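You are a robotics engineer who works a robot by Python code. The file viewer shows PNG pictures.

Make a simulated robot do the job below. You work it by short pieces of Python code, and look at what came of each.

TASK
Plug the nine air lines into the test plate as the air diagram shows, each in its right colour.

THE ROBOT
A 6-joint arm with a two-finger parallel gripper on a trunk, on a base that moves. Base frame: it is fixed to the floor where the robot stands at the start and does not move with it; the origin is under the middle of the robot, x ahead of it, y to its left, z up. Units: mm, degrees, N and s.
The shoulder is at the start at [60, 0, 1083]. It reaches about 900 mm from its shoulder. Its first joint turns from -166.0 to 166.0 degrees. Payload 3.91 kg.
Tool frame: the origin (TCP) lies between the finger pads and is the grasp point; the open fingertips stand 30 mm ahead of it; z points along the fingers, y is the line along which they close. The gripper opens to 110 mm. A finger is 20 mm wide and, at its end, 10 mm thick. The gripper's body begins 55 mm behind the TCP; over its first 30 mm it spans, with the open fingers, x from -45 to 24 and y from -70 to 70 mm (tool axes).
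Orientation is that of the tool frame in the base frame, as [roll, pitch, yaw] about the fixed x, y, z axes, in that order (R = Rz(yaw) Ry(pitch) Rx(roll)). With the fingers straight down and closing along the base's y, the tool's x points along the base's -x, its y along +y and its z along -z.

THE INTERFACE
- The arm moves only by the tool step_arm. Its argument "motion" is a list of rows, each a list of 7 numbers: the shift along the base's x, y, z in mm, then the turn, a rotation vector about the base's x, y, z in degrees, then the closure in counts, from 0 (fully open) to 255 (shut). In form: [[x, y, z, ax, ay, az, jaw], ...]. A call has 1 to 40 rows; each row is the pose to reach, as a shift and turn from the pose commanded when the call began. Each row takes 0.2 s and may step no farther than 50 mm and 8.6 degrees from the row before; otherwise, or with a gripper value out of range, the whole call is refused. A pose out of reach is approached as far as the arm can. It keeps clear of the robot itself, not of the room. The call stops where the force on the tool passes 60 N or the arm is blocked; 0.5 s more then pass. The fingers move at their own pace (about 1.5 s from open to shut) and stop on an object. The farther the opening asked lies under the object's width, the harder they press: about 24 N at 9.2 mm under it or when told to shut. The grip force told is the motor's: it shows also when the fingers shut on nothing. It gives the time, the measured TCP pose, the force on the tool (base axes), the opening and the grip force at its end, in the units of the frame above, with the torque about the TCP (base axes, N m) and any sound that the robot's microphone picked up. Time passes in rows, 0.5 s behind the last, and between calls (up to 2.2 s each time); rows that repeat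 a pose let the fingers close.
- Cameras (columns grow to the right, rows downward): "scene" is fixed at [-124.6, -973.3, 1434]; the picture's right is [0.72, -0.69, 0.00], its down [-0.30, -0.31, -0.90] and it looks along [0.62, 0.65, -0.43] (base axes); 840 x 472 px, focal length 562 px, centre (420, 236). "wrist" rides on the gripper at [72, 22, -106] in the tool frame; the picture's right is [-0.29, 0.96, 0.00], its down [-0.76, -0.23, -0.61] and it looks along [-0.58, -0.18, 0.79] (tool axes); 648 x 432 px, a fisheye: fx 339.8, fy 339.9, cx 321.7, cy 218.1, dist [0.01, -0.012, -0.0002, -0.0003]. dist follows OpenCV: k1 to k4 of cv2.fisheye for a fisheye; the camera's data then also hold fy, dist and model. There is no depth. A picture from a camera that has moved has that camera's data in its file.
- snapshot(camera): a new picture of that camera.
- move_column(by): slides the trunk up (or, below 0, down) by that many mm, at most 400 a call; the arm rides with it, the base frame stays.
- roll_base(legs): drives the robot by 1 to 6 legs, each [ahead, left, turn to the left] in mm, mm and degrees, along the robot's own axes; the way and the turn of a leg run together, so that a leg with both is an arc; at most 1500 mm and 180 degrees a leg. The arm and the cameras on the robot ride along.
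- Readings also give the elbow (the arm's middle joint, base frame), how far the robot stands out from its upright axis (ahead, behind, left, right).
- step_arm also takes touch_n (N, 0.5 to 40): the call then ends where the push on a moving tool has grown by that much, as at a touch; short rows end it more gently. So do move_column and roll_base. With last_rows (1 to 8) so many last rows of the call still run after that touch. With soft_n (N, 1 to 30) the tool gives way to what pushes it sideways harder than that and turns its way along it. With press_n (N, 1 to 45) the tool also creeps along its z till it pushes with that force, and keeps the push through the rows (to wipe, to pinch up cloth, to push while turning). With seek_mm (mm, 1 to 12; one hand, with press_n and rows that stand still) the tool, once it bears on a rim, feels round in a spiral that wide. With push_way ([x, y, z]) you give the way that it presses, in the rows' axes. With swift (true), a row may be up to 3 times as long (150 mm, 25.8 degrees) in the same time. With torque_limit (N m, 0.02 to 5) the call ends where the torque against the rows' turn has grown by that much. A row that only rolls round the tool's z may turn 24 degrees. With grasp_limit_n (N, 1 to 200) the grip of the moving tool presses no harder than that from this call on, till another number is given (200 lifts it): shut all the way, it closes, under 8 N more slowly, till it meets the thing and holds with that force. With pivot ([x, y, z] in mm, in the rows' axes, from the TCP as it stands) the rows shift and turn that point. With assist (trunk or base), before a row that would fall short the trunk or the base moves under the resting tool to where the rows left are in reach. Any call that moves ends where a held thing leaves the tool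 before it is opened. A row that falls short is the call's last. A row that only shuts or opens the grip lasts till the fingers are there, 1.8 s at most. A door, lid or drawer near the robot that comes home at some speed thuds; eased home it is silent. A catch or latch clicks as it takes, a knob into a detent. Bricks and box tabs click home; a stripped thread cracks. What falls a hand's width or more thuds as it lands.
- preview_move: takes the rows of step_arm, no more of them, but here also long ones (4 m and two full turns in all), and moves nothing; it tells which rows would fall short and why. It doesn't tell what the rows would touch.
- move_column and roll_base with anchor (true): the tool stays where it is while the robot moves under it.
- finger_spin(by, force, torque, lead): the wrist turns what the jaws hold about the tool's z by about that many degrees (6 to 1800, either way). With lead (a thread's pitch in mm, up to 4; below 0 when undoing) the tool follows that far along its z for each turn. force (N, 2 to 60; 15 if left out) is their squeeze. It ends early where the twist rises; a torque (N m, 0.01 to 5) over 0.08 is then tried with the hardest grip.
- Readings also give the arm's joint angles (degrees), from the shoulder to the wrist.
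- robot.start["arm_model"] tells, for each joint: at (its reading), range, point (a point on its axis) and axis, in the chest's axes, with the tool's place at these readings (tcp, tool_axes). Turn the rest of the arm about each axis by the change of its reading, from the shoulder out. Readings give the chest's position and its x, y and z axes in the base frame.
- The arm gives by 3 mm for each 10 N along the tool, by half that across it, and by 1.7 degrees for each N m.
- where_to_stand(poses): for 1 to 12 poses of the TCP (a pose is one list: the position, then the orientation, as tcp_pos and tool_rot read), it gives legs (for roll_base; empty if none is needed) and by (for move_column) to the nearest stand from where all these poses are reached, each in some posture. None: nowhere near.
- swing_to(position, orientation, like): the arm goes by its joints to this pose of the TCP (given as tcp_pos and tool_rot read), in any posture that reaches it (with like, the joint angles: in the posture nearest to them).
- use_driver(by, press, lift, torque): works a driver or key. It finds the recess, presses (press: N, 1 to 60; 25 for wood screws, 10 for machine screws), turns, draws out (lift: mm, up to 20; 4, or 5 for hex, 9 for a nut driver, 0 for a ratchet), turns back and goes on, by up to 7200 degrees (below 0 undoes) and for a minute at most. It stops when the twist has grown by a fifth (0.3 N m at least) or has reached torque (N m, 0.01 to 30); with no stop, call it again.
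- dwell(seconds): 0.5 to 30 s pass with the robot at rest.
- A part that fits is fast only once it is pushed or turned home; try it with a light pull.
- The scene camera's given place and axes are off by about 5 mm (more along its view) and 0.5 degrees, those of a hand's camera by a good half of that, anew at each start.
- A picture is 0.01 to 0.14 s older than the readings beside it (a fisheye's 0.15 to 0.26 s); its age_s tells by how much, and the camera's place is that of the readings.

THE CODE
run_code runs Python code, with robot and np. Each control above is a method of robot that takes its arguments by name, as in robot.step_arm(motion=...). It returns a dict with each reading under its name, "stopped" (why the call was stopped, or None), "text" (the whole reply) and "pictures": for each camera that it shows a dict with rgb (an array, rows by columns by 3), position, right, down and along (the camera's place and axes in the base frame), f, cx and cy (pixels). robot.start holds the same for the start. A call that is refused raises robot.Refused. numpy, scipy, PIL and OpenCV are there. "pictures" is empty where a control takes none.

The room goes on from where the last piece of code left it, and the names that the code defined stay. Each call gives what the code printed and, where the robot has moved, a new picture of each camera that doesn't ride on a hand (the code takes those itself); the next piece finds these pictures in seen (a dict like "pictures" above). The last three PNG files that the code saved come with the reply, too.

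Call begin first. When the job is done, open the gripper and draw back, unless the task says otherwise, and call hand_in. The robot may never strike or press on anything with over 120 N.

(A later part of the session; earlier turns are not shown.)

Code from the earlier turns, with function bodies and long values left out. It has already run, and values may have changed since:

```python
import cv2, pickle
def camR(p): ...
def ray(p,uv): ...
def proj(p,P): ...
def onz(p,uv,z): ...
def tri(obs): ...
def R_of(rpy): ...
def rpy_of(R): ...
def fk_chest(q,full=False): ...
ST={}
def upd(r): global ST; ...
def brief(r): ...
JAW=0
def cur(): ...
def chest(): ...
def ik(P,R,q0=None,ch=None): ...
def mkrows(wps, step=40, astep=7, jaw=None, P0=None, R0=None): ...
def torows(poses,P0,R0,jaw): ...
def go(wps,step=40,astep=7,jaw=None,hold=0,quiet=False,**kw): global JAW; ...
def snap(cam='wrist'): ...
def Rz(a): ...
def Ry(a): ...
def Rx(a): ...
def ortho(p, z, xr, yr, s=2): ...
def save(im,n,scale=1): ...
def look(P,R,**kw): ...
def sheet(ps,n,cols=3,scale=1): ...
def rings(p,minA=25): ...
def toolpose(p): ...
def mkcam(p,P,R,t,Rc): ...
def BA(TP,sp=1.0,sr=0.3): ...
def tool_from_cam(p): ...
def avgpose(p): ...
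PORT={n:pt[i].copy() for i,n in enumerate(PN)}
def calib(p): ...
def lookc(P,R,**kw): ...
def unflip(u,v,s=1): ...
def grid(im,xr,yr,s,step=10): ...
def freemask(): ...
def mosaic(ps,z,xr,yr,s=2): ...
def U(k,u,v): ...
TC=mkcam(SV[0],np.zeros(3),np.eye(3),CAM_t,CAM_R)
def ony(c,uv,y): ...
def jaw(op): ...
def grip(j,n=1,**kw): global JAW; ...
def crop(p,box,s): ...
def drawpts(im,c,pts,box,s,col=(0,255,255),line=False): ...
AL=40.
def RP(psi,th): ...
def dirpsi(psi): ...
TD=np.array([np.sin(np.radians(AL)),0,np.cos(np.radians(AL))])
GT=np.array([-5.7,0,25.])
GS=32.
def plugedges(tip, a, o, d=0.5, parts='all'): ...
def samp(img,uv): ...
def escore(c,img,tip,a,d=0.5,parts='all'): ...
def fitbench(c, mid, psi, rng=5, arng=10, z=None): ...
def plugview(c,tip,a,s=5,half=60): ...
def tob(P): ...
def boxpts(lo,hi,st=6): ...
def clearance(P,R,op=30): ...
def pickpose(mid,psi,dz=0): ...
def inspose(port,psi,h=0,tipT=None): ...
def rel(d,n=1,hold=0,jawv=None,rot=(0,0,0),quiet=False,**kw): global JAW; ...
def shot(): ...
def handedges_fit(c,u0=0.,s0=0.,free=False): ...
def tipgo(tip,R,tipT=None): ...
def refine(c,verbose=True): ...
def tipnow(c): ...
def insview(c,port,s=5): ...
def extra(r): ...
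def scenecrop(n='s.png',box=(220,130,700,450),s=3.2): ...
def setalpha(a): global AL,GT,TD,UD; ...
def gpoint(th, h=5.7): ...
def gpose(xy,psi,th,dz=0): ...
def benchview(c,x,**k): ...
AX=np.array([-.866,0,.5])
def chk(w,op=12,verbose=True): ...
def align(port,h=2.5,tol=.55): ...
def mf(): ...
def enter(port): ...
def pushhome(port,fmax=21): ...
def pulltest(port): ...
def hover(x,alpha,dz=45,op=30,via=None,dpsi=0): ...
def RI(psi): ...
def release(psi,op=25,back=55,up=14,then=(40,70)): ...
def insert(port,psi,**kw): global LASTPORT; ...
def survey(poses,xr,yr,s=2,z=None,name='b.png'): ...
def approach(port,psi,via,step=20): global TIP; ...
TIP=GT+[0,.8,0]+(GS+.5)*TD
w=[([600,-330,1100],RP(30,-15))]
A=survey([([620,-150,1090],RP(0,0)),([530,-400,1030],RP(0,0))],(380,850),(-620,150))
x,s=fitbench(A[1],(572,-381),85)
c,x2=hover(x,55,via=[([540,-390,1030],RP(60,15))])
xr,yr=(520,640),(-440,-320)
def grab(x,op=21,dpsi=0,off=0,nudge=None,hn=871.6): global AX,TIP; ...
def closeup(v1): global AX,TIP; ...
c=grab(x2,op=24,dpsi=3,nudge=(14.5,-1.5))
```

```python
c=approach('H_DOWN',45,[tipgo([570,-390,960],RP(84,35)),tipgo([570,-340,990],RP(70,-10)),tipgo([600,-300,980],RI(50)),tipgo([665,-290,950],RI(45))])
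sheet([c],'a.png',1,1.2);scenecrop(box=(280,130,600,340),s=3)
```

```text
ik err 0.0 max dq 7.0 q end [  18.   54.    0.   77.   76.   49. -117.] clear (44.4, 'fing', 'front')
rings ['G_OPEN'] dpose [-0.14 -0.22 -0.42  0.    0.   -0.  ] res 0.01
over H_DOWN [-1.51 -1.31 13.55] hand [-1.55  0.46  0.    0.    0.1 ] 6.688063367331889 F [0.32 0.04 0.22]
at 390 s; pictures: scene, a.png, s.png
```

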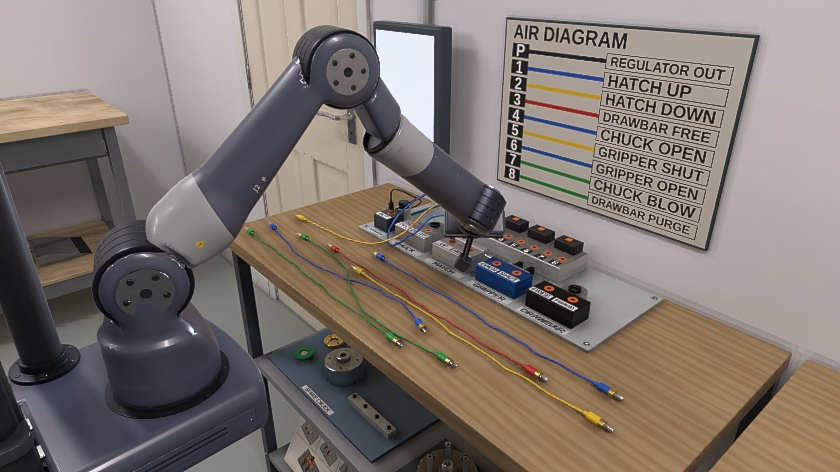

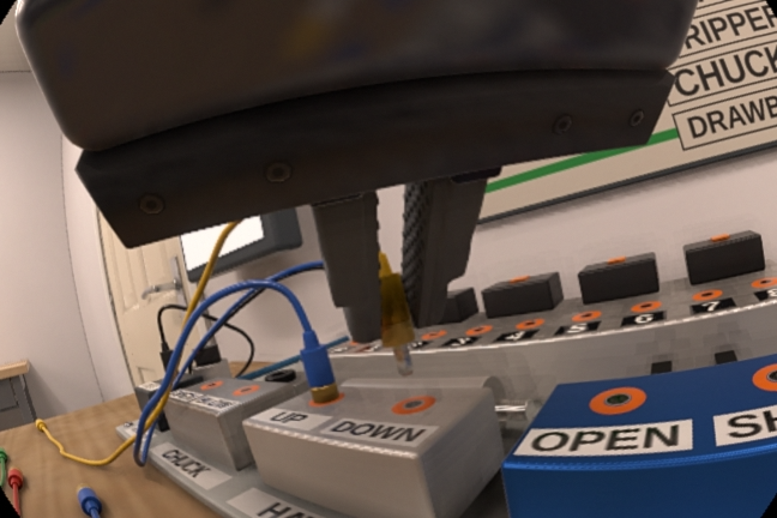

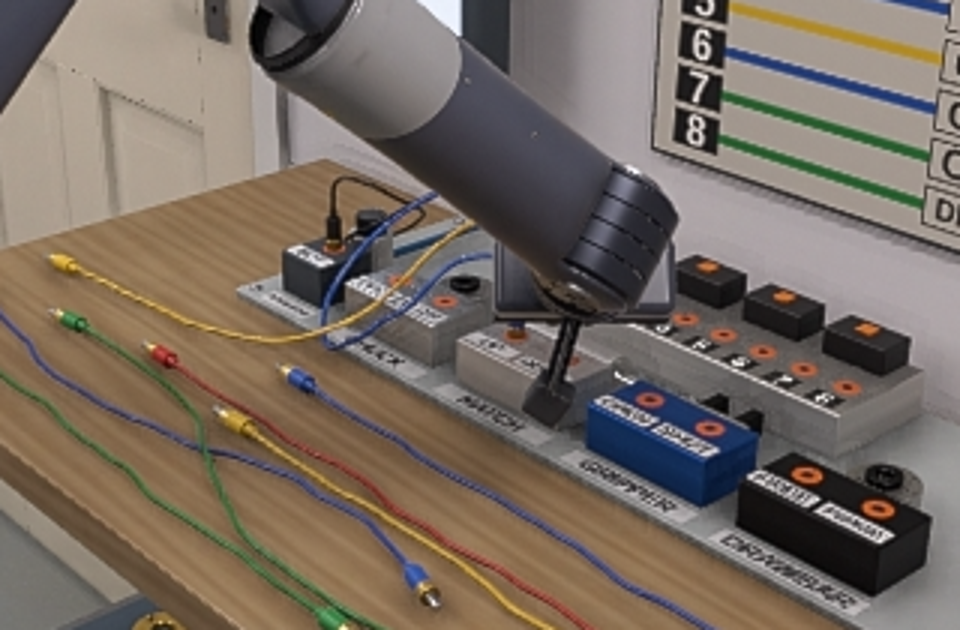

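```python
insert('H_DOWN',45,back=45,up=18,then=(30,80))
w=[([520,-280,1100],RP(20,-15))]
if chk(w,30): go(w,quiet=True)
A=survey([([600,-150,1090],RP(0,0)),([510,130,1010],RP(0,0))],(380,800),(-400,280))
```

```text
aligned [0.13 0.42 3.19] F [0.4, 0.6, -0.7]
t 394.6 tcp [665.5, -299.3, 941.0] [179.6, 54.6, -135.0] F [-2.5, 0.6, -1.2] T [-0.03, 0.1, 0.02] open 11.8 gf 24.1 q [17.5, 56.0, 0.0, 76.8, 76.6, 48.3, -118.7] STOP stopped in row 12: the force on the tool changed by as much as was asked; the commanded pose now lies on the row's line, as far along as the tool got
entered [-0.13  0.19 -4.6 ] [-2.39 -0.32 -1.81]
   [  0.02   0.25 -12.28] [-3.73  0.82  9.53] ['heard: snap']
pushed [ -0.05   0.46 -12.25] [-4.54  1.07 14.58] snap
pull [  0.19   0.01 -12.36] [-2.92 -0.69 -5.35]
t 408.8 tcp [665.6, -300.5, 932.8] [-180.0, 54.9, -134.9] F [-0.7, -0.2, -0.1] T [0.01, 0.02, 0.04] open 25.0 gf 0.0 q [17.5, 57.0, 0.0, 77.0, 78.3, 47.9, -120.7]  
ik err 0.0 max dq 12.0 q end [  4.  21.   0.  88.   7.  58. -27.] clear (127.6, 'fing', 'front')
at 423 s; pictures: scene, a.png, b.png
```

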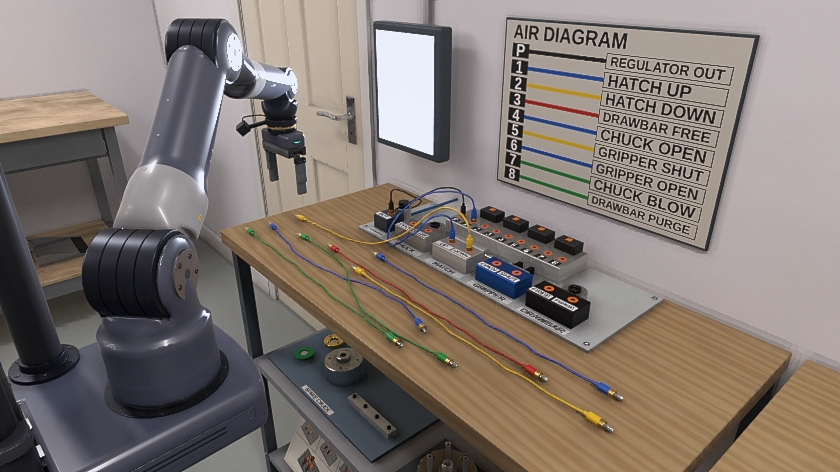

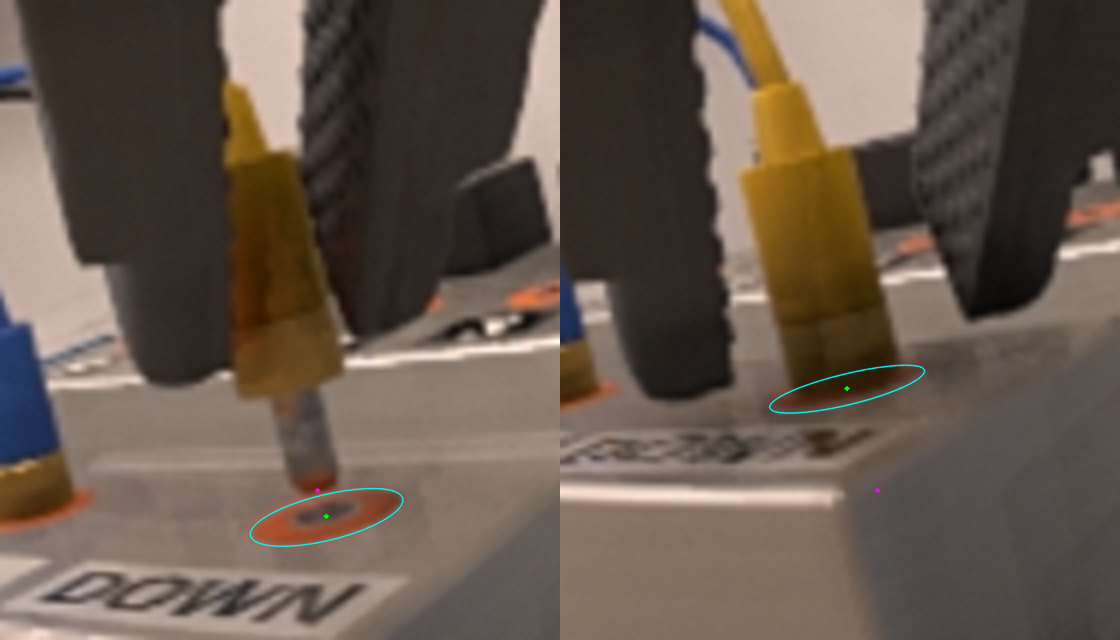

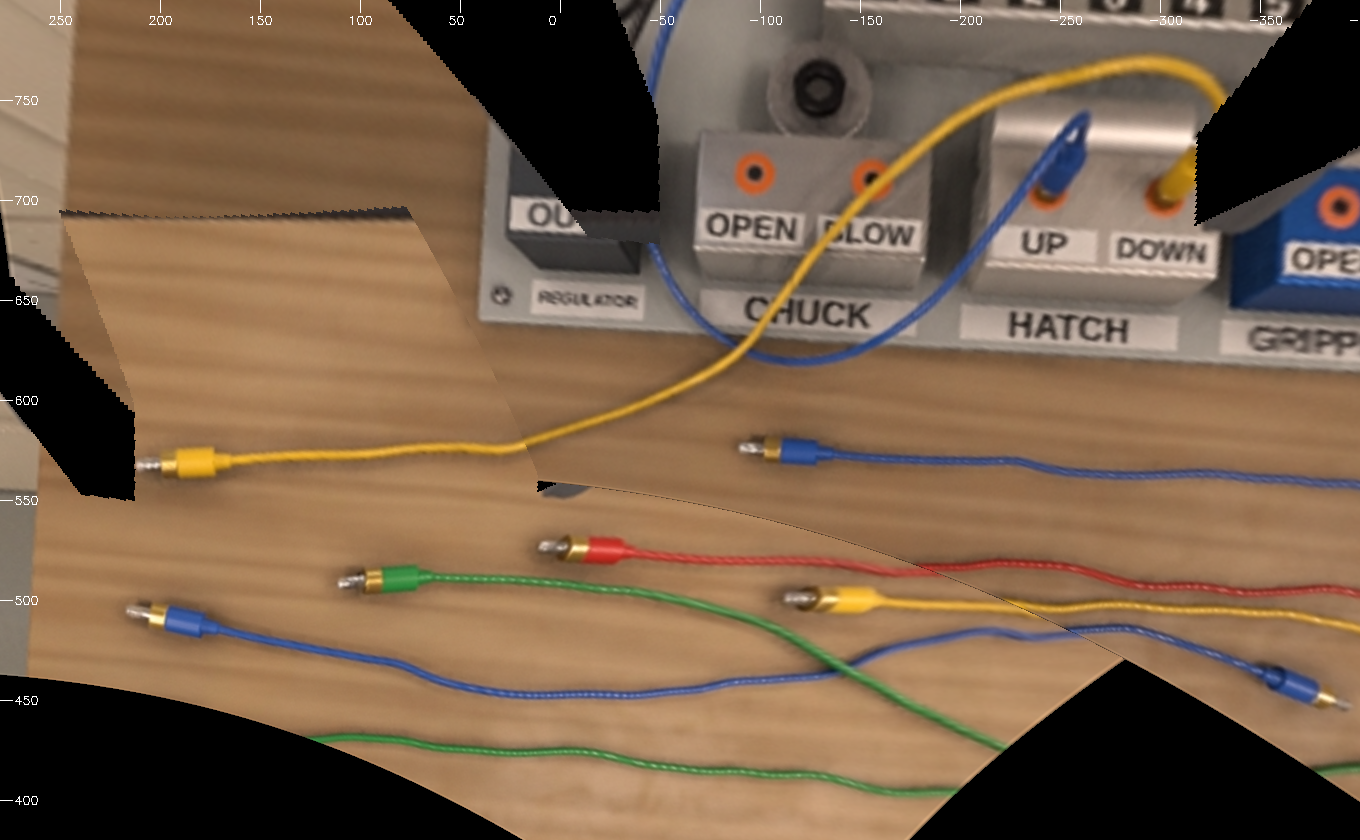

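```python
x,s=fitbench(A[1],(568,182),-88);print(x,s)
c,x2=hover(x,40,via=[([530,150,1010],RP(-60,15))])
c=grab(x2)
w=[tipgo([540,150,960],RP(-80,45)),tipgo([430,-10,980],RP(-45,25)),tipgo([360,-170,990],RP(-15,20)),tipgo([340,-310,990],RP(10,20))]
if chk(w):
    go(w,step=22,astep=5,hold=4);scenecrop(box=(230,110,600,380),s=2.6)
```

```text
[569.16 181.77 -89.57] 6.078788409156935
ik err 0.0 max dq 7.0 q end [-28.  63.   0.  60.  63.  50.  77.] clear (62.6, 'fing', 'bench')
hover fit [568.92 182.43 -87.64] 7.188197916168883
clear [(17.6, 'fing', 'bench'), (29.3, 'body', 'bench'), (46.3, 'upper', 'bench')]
touch at [567.96 179.02 866.56] [-0.39 -0.91  1.22] True
t 436.5 tcp [571.3, 163.6, 887.9] [179.9, -50.0, 92.1] F [-0.1, 0.1, -0.1] T [0.02, 0.01, 0.01] open 11.5 gf 24.0 q [-27.8, 68.5, 0.0, 57.9, 65.3, 49.5, 72.3]  
in hand [0.93 0.4  0.   0.   0.18] 6.5206843986188066 open 11.5
ik err 0.0 max dq 7.0 q end [  4.  22.   0. 100.  -5.  77. -13.] clear (62.9, 'fing', 'bench')
t 445.7 tcp [372.0, -306.6, 1033.9] [-179.6, -20.3, -170.0] F [-0.4, -0.7, -0.5] T [0.01, 0.03, 0.03] open 11.5 gf 23.8 q [4.1, 22.8, 0.0, 99.2, -5.3, 77.7, -12.1]
at 446 s; pictures: scene, a.png, s.png
```

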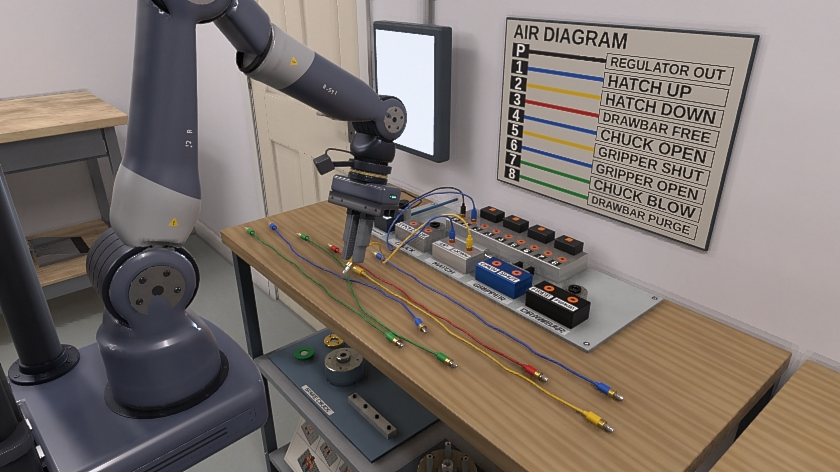

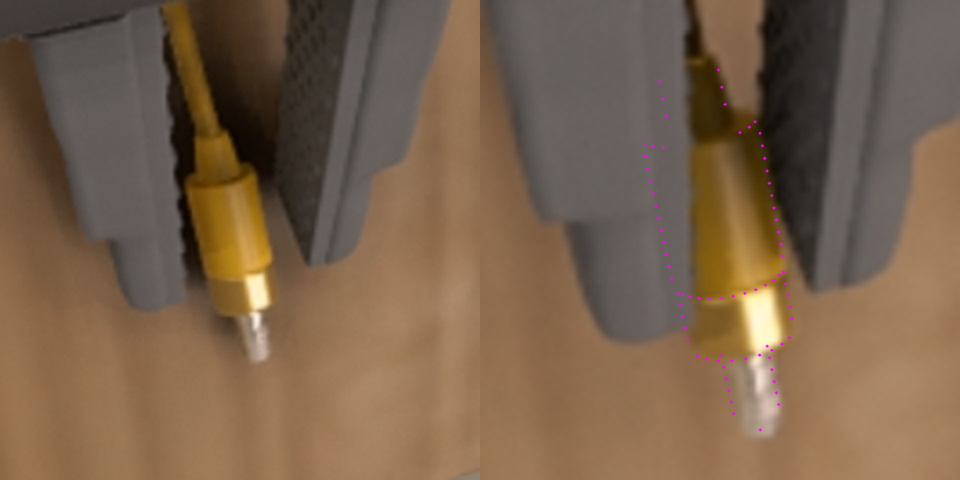

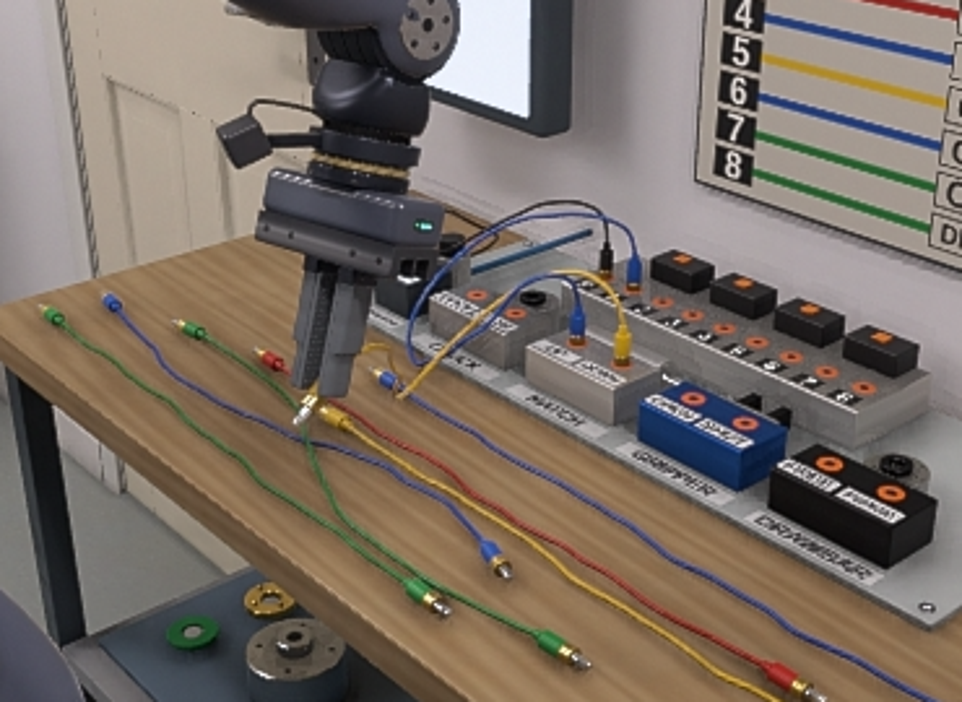

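```python
w=[tipgo([345,-450,990],RP(35,20)),tipgo([380,-560,990],RP(55,20))]
if chk(w):
    go(w,step=22,astep=5,hold=4);s1=snap('scene')
w=[tipgo([500,-480,1000],RP(85,30)),tipgo([570,-380,1030],RP(75,0)),tipgo([640,-290,1030],RI(52))]
if chk(w):
    go(w,step=20,astep=5,hold=4);s2=snap('scene');c=shot()
save(np.hstack([s1['rgb'][140:370,320:580],s2['rgb'][140:370,320:580]]),'b.png',2.8);sheet([c],'a.png',1,1.2)
```

```text
ik err 0.0 max dq 7.0 q end [ 29.  30.   0.  89. -22.  65. -74.] clear (164.5, 'fing', 'bench')
t 448.8 tcp [398.1, -534.8, 1032.9] [179.5, -20.2, -124.6] F [0.0, 1.1, 0.8] T [-0.02, 0.01, -0.01] open 11.5 gf 24.1 q [29.1, 29.8, 0.0, 88.8, -22.0, 65.5, -74.5]  
ik err 0.0 max dq 6.0 q end [ 17.  39.   0.  73.  44.  60. -88.] clear (164.2, 'fing', 'front')
t 455.6 tcp [628.9, -307.0, 1077.6] [-179.9, 40.3, -128.2] F [-0.5, -0.9, -0.2] T [0.01, -0.03, -0.01] open 11.5 gf 23.8 q [16.7, 38.7, 0.0, 72.7, 44.0, 60.0, -88.5]
at 456 s; pictures: scene, b.png, a.png
```

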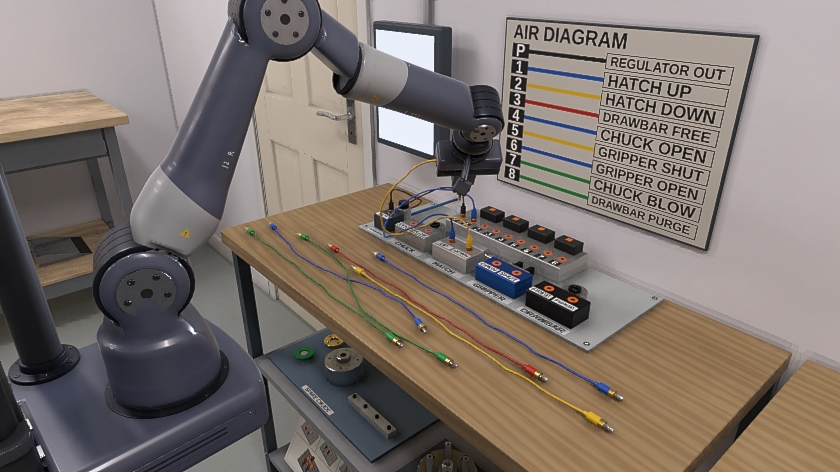

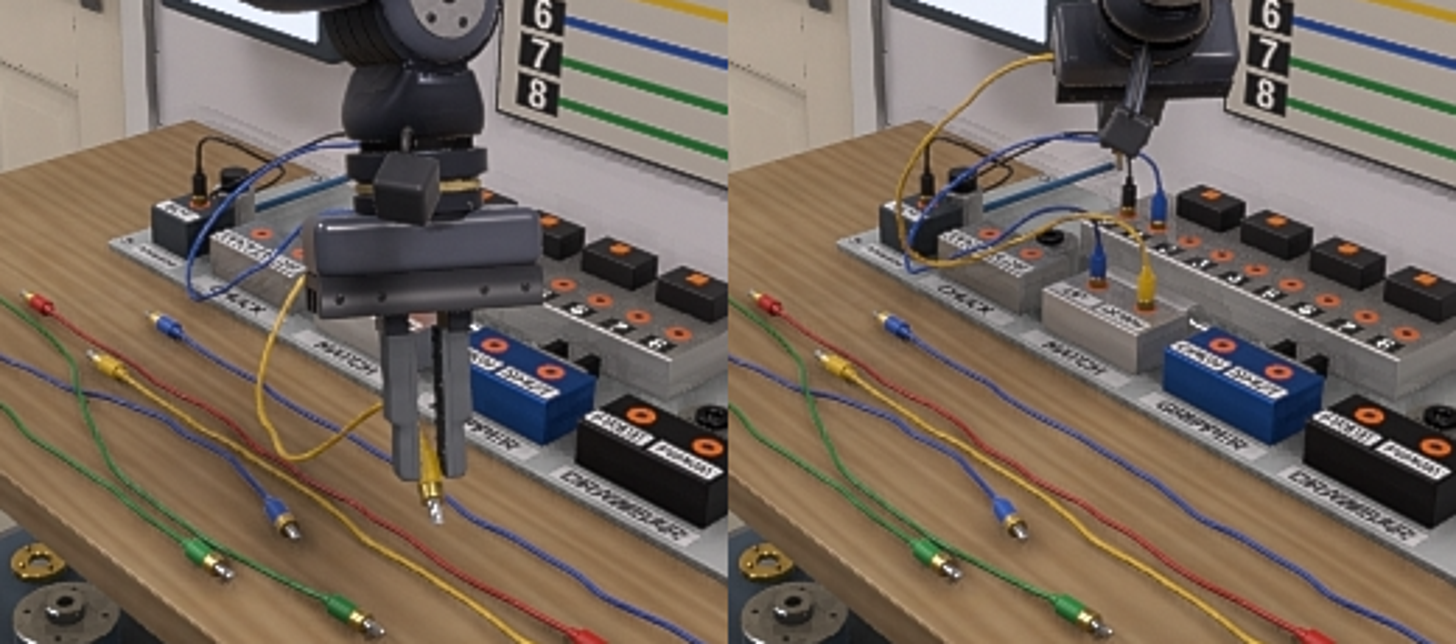

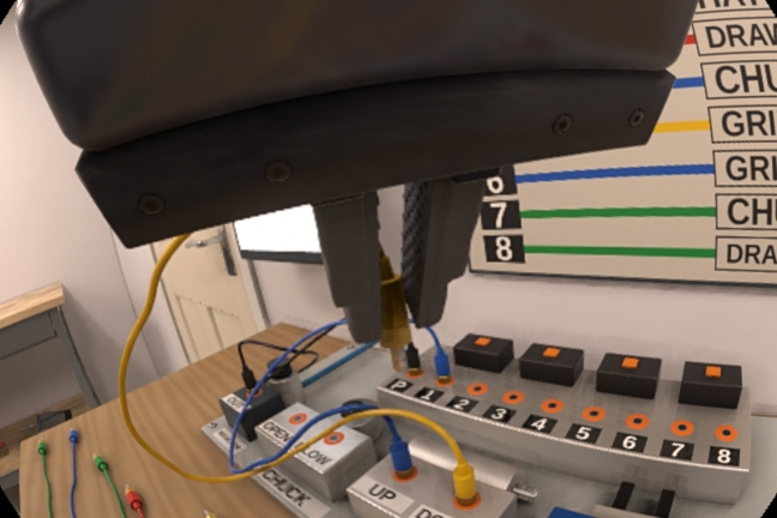

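```python
c=approach('2',50,[tipgo([770,-235,1000],RI(50))])
sheet([c],'a.png',1,1.2);scenecrop(box=(330,150,560,300),s=4.5)
```

```text
ik err 0.0 max dq 7.0 q end [  7.  69.   0.  36.  40.  57. -74.] clear (38.5, 'fing', 'valves')
rings ['2', '3', 'C_OPEN', '4', '5', 'C_BLOW'] dpose [-0.15 -0.81 -0.19 -0.   -0.04  0.01] res 0.5
over 2 [ 0.23 -0.3  13.59] hand [0.79 0.33 0.   0.   0.01] 5.957139555930057 F [ 0.21  0.13 -0.11]
at 460 s; pictures: scene, a.png, s.png
```

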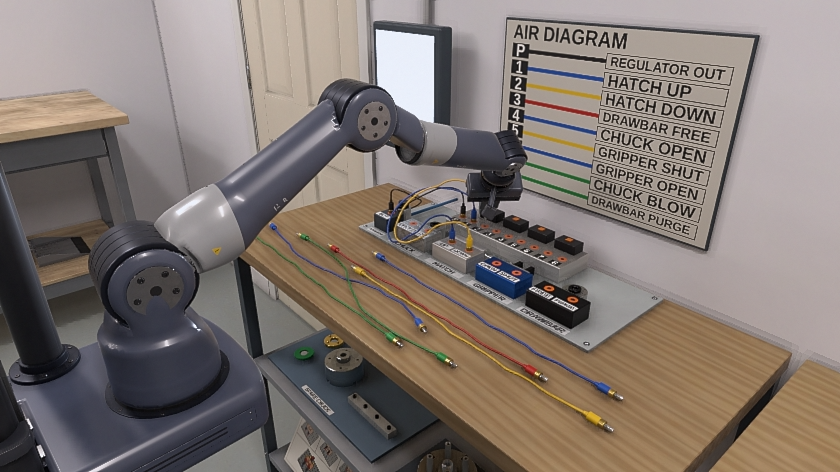

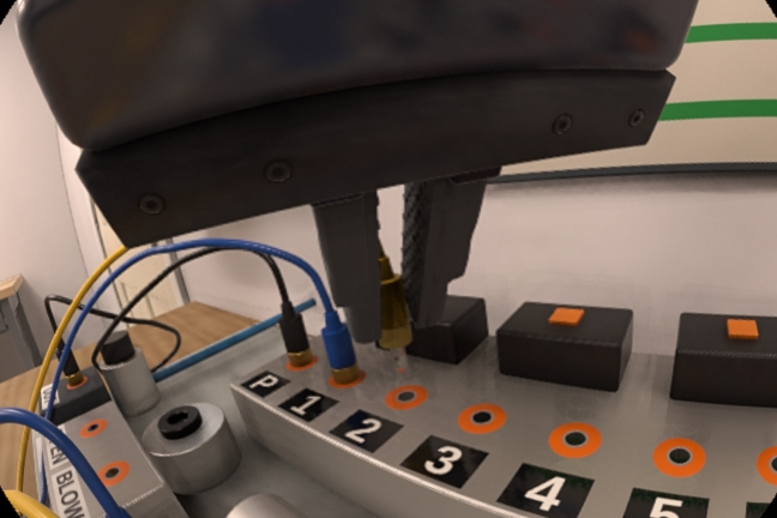

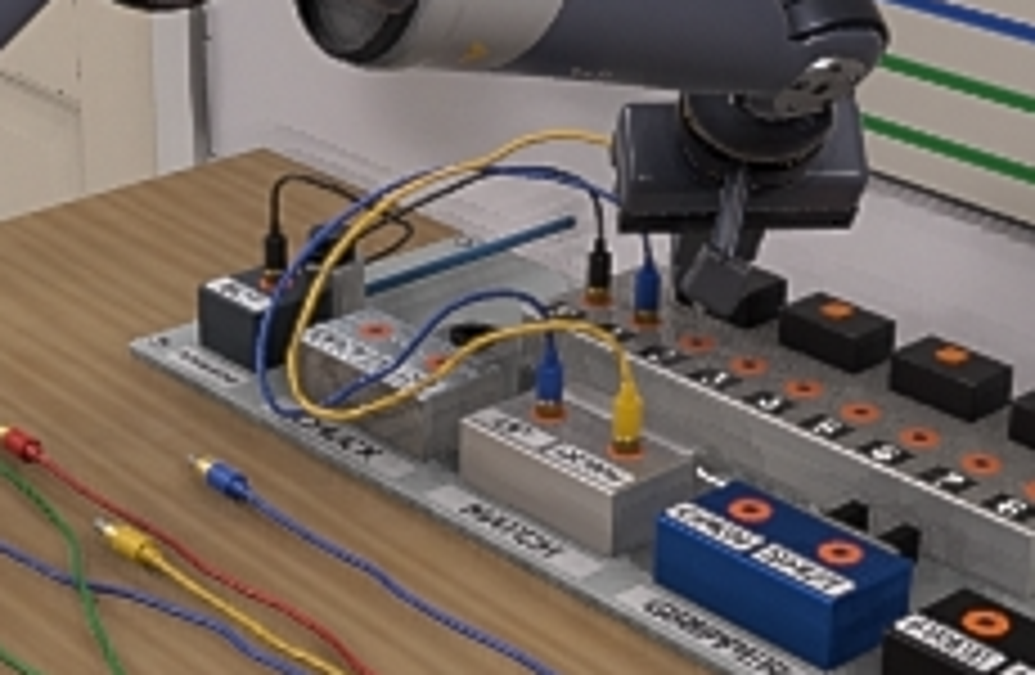

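```python
TIP[1]=.55
insert('2',50,back=42,up=22,then=(30,80))
w=[([620,-330,1110],RP(25,-15))]
if chk(w,30): go(w,quiet=True)
A=survey([([650,-170,1110],RP(0,5)),([490,-600,1010],RP(0,0))],(380,850),(-760,50),1.6)
scenecrop(box=(330,150,560,300),s=4)
```

```text
aligned [-0.3  -0.24  2.41] F [0.5, -0.6, 0.5]
t 466.2 tcp [787.0, -242.6, 949.3] [-179.9, 40.0, -129.8] F [0.8, 0.6, 0.0] T [-0.04, -0.06, -0.03] open 11.5 gf 23.6 q [7.1, 70.2, 0.0, 36.9, 40.7, 56.0, -75.6] STOP stopped in row 12: the force on the tool changed by as much as was asked; the commanded pose now lies on the row's line, as far along as the tool got
entered [ 0.04 -0.65 -3.93] [ 0.78 -0.36 -0.22]
   [  0.31  -0.07 -12.42] [-1.34  0.41 10.63] ['heard: snap']
pushed [  0.28  -0.06 -12.39] [-3.68  1.35 14.13] snap
pull [ -0.21  -0.22 -12.48] [ 1.07 -1.21 -6.33]
t 479.4 tcp [785.5, -241.2, 938.7] [179.8, 40.0, -129.9] F [-0.7, -0.1, -0.5] T [0.0, -0.02, 0.03] open 26.0 gf 0.0 q [7.0, 71.0, 0.0, 37.0, 41.1, 55.4, -76.1]  
ik err 0.0 max dq 7.0 q end [ 10.  36.   0.  63.   9.  68. -37.] clear (109.0, 'body', 'board')
at 495 s; pictures: scene, a.png, b.png, s.png
```

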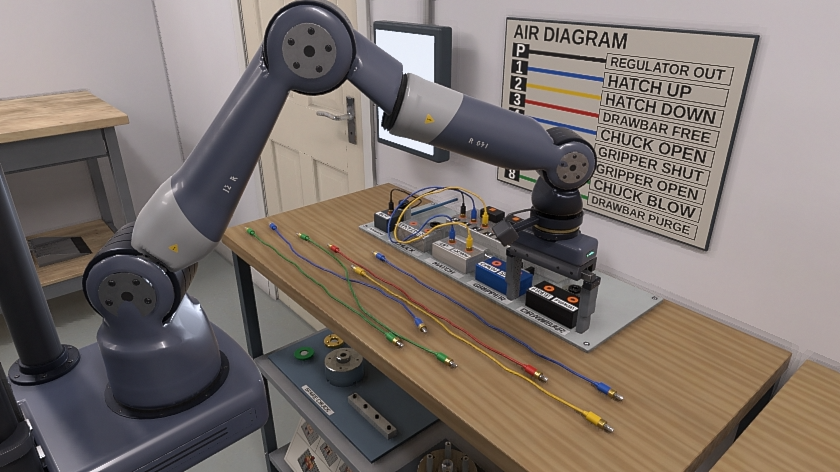

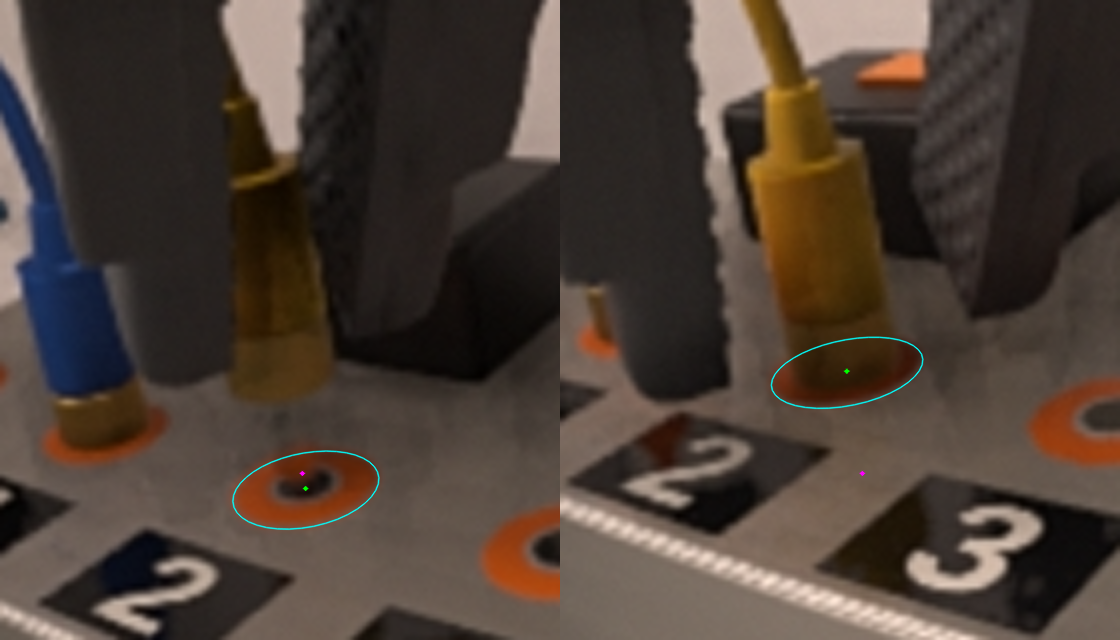

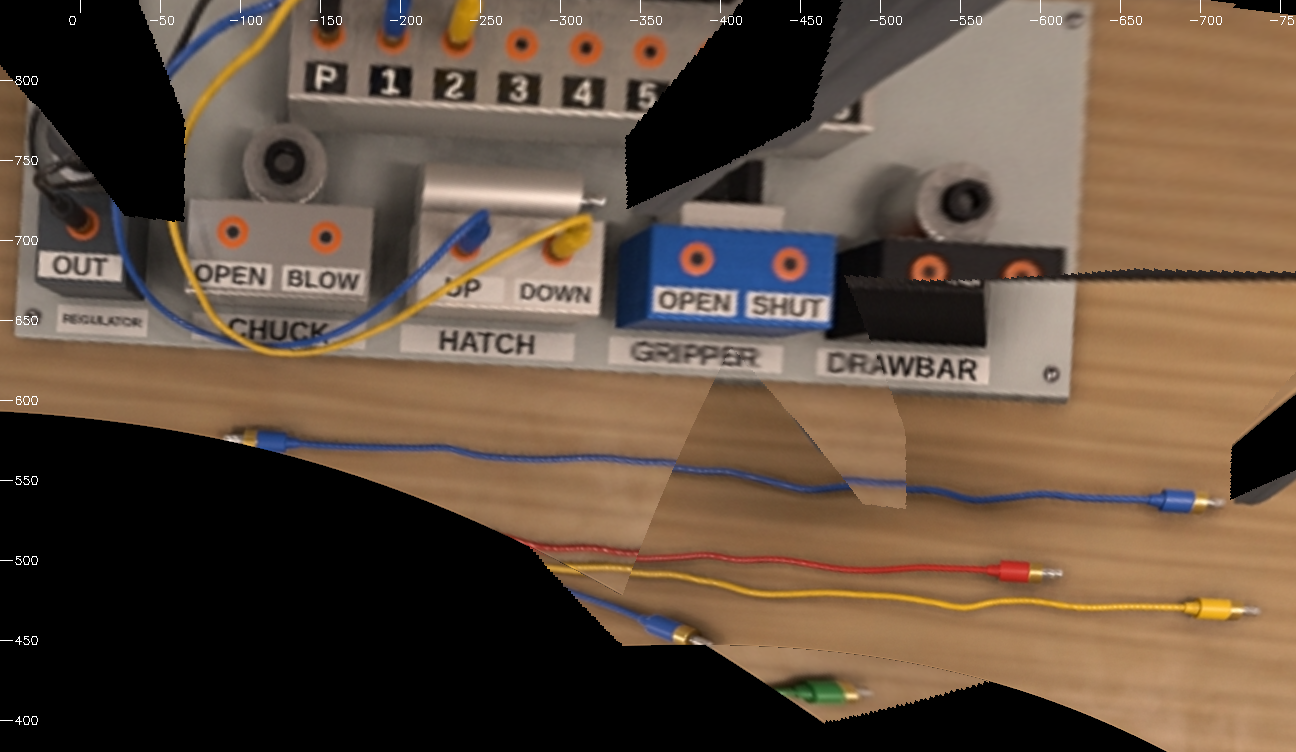

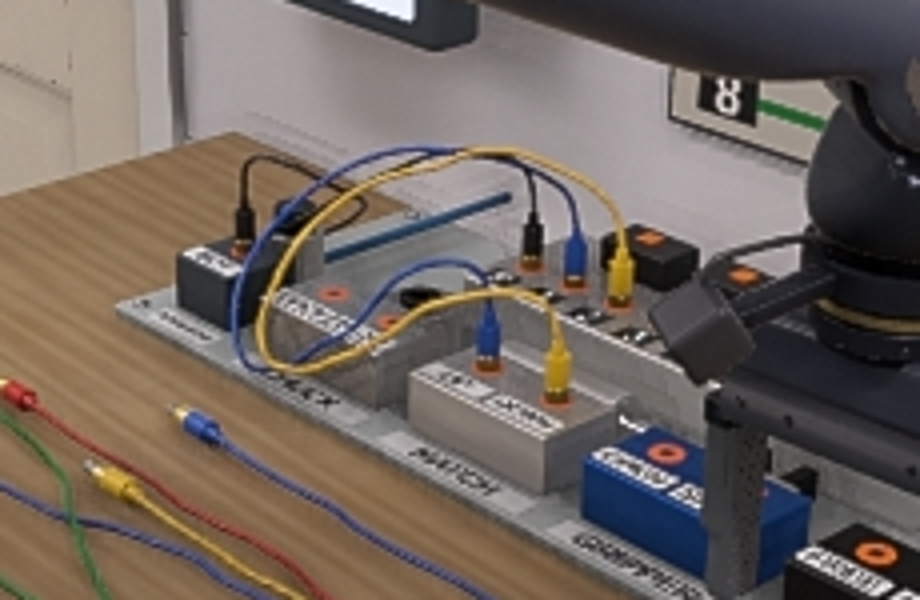

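```python
x,s=fitbench(A[1],(494,-583),86);print(x,s)
c,x2=hover(x,45,via=[([490,-590,1010],RP(55,15))])
c=grab(x2,op=20,off=1.5)
for psi in(0,15,30,45):
    P,R=tipgo(PORT['D_FREE']+[0,0,-12],RI(psi));print(psi,clearance(P,R,25),ik(P,R))
c=approach('D_FREE',25,[tipgo([500,-580,960],RP(84,40)),tipgo([540,-530,990],RP(60,-10)),tipgo([590,-500,980],RI(30)),tipgo([655,-495,950],RI(25))])
sheet([c],'b.png',1,1.2)
```

```text
[ 493.01 -583.69   86.71] 5.509504221541653
ik err 0.0 max dq 6.0 q end [ 19.  49.   0.  87. -63.  50. -61.] clear (64.2, 'fing', 'bench')
hover fit [ 493.85 -583.78   86.04] 5.905425463733744
clear [(19.2, 'fing', 'bench'), (36.9, 'body', 'bench'), (54.8, 'body', 'plate')]
touch at [ 496.34 -581.38  868.15] [0.14 0.56 2.19] True
Traceback (most recent call last):
  File "code55", line 4, in <module>
    c=grab(x2,op=20,off=1.5)
  File "code48", line 16, in grab
    save(v1,'a.png',1.5);raise Exception('touch high')
                         ^^^^^^^^^^^^^^^^^^^^^^^^^^^^^
Exception: touch high
at 506 s; pictures: scene, a.png
```

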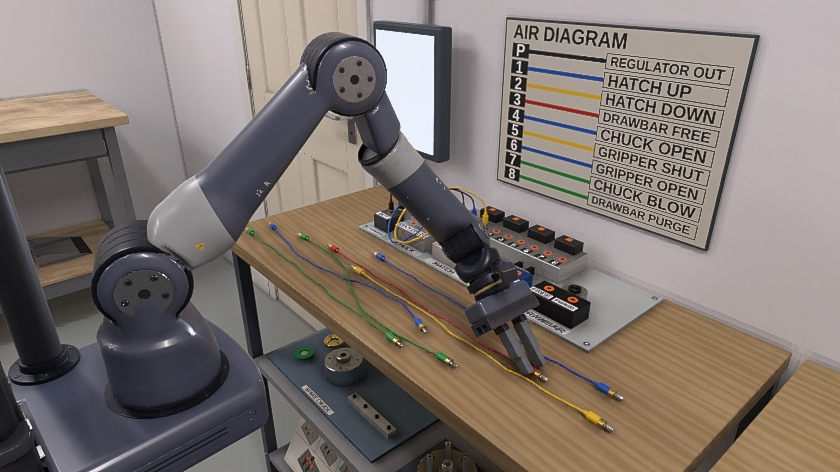

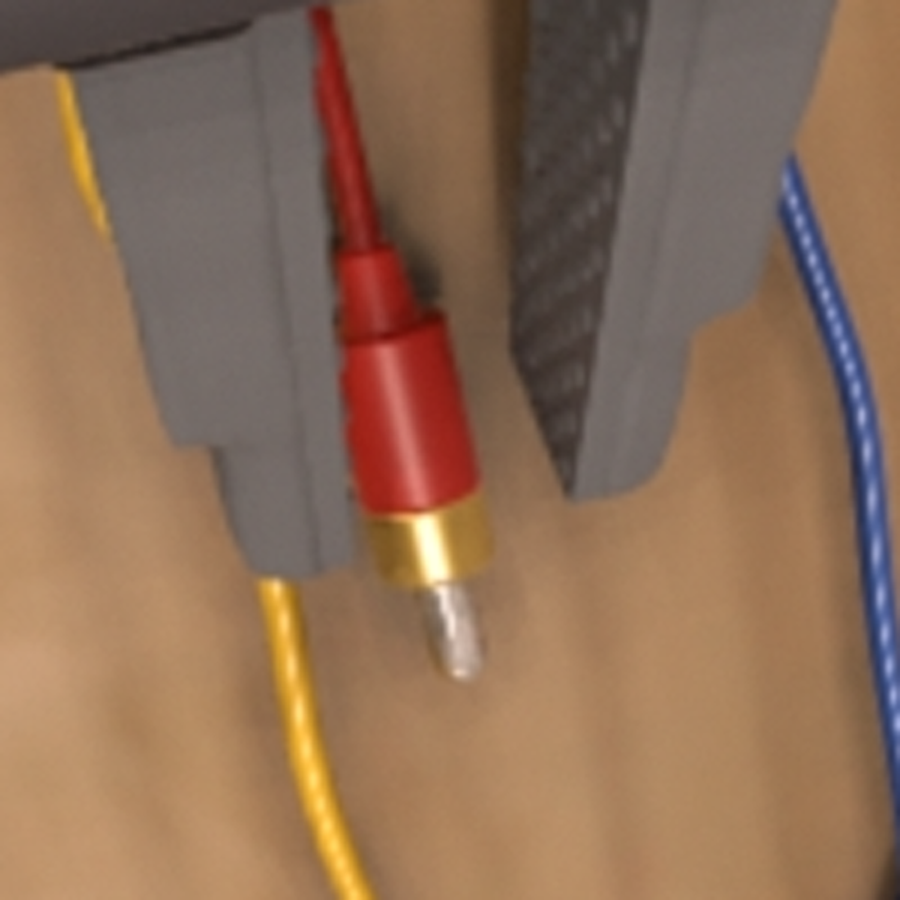

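```python
def retouch(d,up=2):
    rel([0,0,up],quiet=True);rel([*d,0],n=4,hold=1,quiet=True)
    r=upd(robot.step_arm(motion=[[0,0,-.6*i,0,0,0,JAW] for i in range(1,19)],touch_n=3))
    c=shot();g=c['P']+c['R']@GT;print('touch at',g,mf(),bool(r['stopped']))
    v1=crop(c,(230,160,430,360),3)
    if g[2]>867.8: save(v1,'a.png',1.5);raise Exception('touch high')
    return closeup(v1)
c=retouch((5,-.3))
for psi in(0,15,30,45):
    P,R=tipgo(PORT['D_FREE']+[0,0,-12],RI(psi));print(psi,clearance(P,R,25),ik(P,R))
c=approach('D_FREE',25,[tipgo([500,-580,960],RP(84,40)),tipgo([540,-530,990],RP(60,-10)),tipgo([590,-500,980],RI(30)),tipgo([655,-495,950],RI(25))])
sheet([c],'b.png',1,1.2)
```

```text
touch at [ 501.52 -582.06  866.58] [-0.61 -0.28  1.67] True
t 512.3 tcp [501.7, -567.5, 888.1] [179.5, -45.3, -93.6] F [1.1, 0.0, 0.7] T [0.0, -0.02, 0.01] open 11.4 gf 23.8 q [19.1, 56.1, 0.0, 83.8, -65.3, 49.2, -55.9]  
in hand [0.1  0.4  0.   0.   3.57] 6.357322296688182 open 11.4
0 [(23.4, 'fing', 'front'), (50.0, 'fing', 'mocks'), (63.4, 'fing', 'plate')] (array([ 26.91,  51.64,   0.  ,  80.69,  73.11,  19.53, -91.9 ]), np.float64(3.68953434078044e-13))
15 [(23.4, 'fing', 'front'), (43.8, 'fing', 'mocks'), (59.9, 'body', 'front')] (array([ 30.87,  54.5 ,   0.  ,  74.51,  64.81,  34.11, -96.5 ]), np.float64(2.965418542325669e-13))
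30 [(23.4, 'fing', 'front'), (36.5, 'fing', 'mocks'), (56.3, 'body', 'front')] (array([  33.54,   58.76,    0.  ,   65.38,   57.21,   48.85, -100.48]), np.float64(1.854717123961476e-12))
45 [(23.4, 'fing', 'front'), (30.6, 'fing', 'mocks'), (55.9, 'body', 'front')] (array([  34.89,   64.4 ,    0.  ,   53.4 ,   50.83,   63.88, -104.23]), np.float64(1.9217984205213157e-13))
ik err 0.0 max dq 7.0 q end [ 33.  55.   0.  69.  57.  45. -96.] clear (49.4, 'fing', 'front')
rings ['D_PURGE', 'G_SHUT', 'D_FREE'] dpose [-0.5   0.24 -0.12 -0.01  0.01  0.01] res 0.09
over D_FREE [ 0.84 -1.48 13.81] hand [ 0.22  0.71  0.    0.   -0.73] 6.939533484753176 F [-0.05  0.27 -0.13]
at 522 s; pictures: scene, a.png, b.png
```

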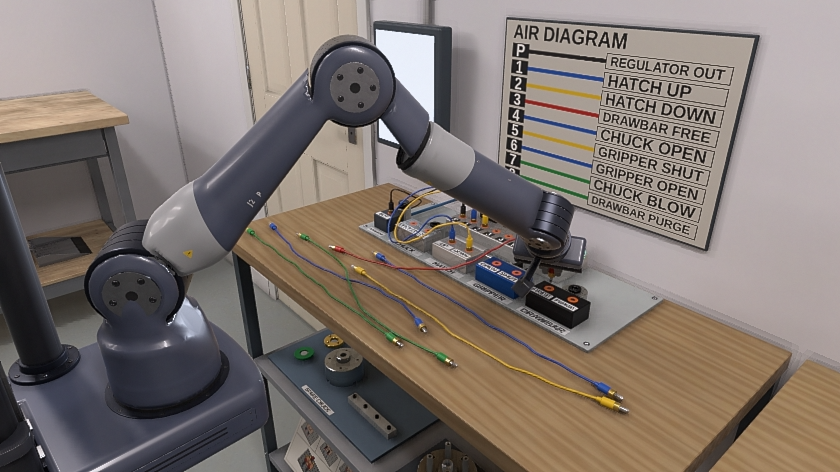

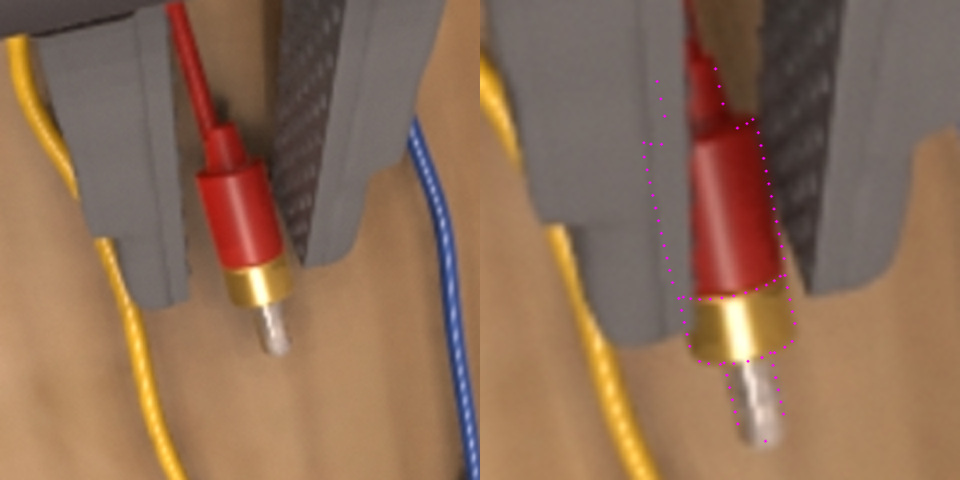

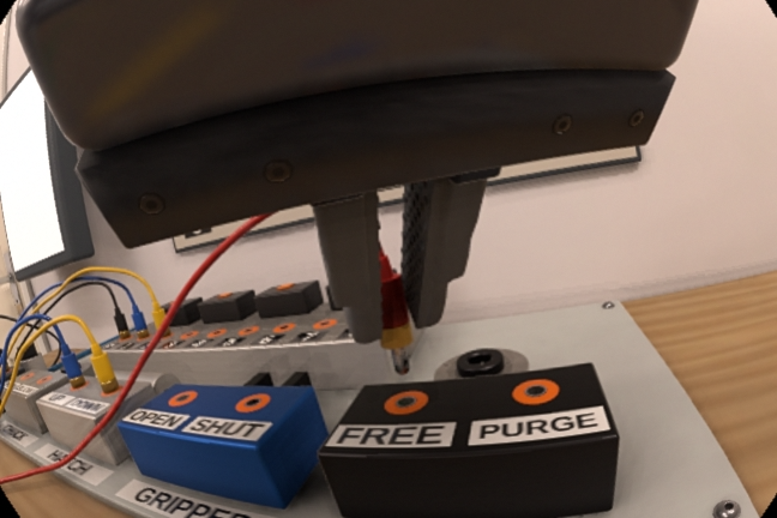

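```python
insert('D_FREE',25,back=45,up=18,then=(30,80))
w=[([520,-500,1080],RP(10,-15))]
if chk(w,30): go(w,quiet=True)
A=survey([([490,-600,1030],RP(0,0)),([490,-300,1070],RP(0,0)),([480,-20,1030],RP(0,0))],(360,720),(-780,250),1.7)
```

```text
aligned [-0.17 -0.49  2.97] F [-0.3, 0.0, 0.0]
t 527.6 tcp [650.6, -500.3, 946.8] [179.8, 45.2, -155.3] F [0.0, -0.8, -1.0] T [-0.06, -0.02, -0.02] open 11.4 gf 24.0 q [33.0, 56.3, 0.0, 68.7, 59.2, 44.5, -98.2] STOP stopped in row 13: the force on the tool changed by as much as was asked; the commanded pose now lies on the row's line, as far along as the tool got
entered [-0.22 -0.14 -3.98] [ 0.37 -0.34 -1.16]
   [ -0.08  -0.05 -12.66] [-0.58 -0.16 10.14] ['heard: snap']
pushed [ -0.36  -0.01 -12.56] [-1.07  0.09 13.28] snap
pull [  0.23  -0.08 -12.81] [-2.08 -1.72 -7.27]
t 539.6 tcp [649.4, -499.6, 935.4] [179.6, 44.7, -155.6] F [-0.5, 0.1, 0.7] T [0.02, -0.02, 0.03] open 25.4 gf 0.0 q [32.8, 57.3, 0.0, 68.6, 59.1, 43.9, -98.3]  
ik err 0.0 max dq 9.0 q end [ 31.  31.   0.  77.  11.  61. -45.] clear (137.8, 'fing', 'front')
at 556 s; pictures: scene, a.png, b.png
```

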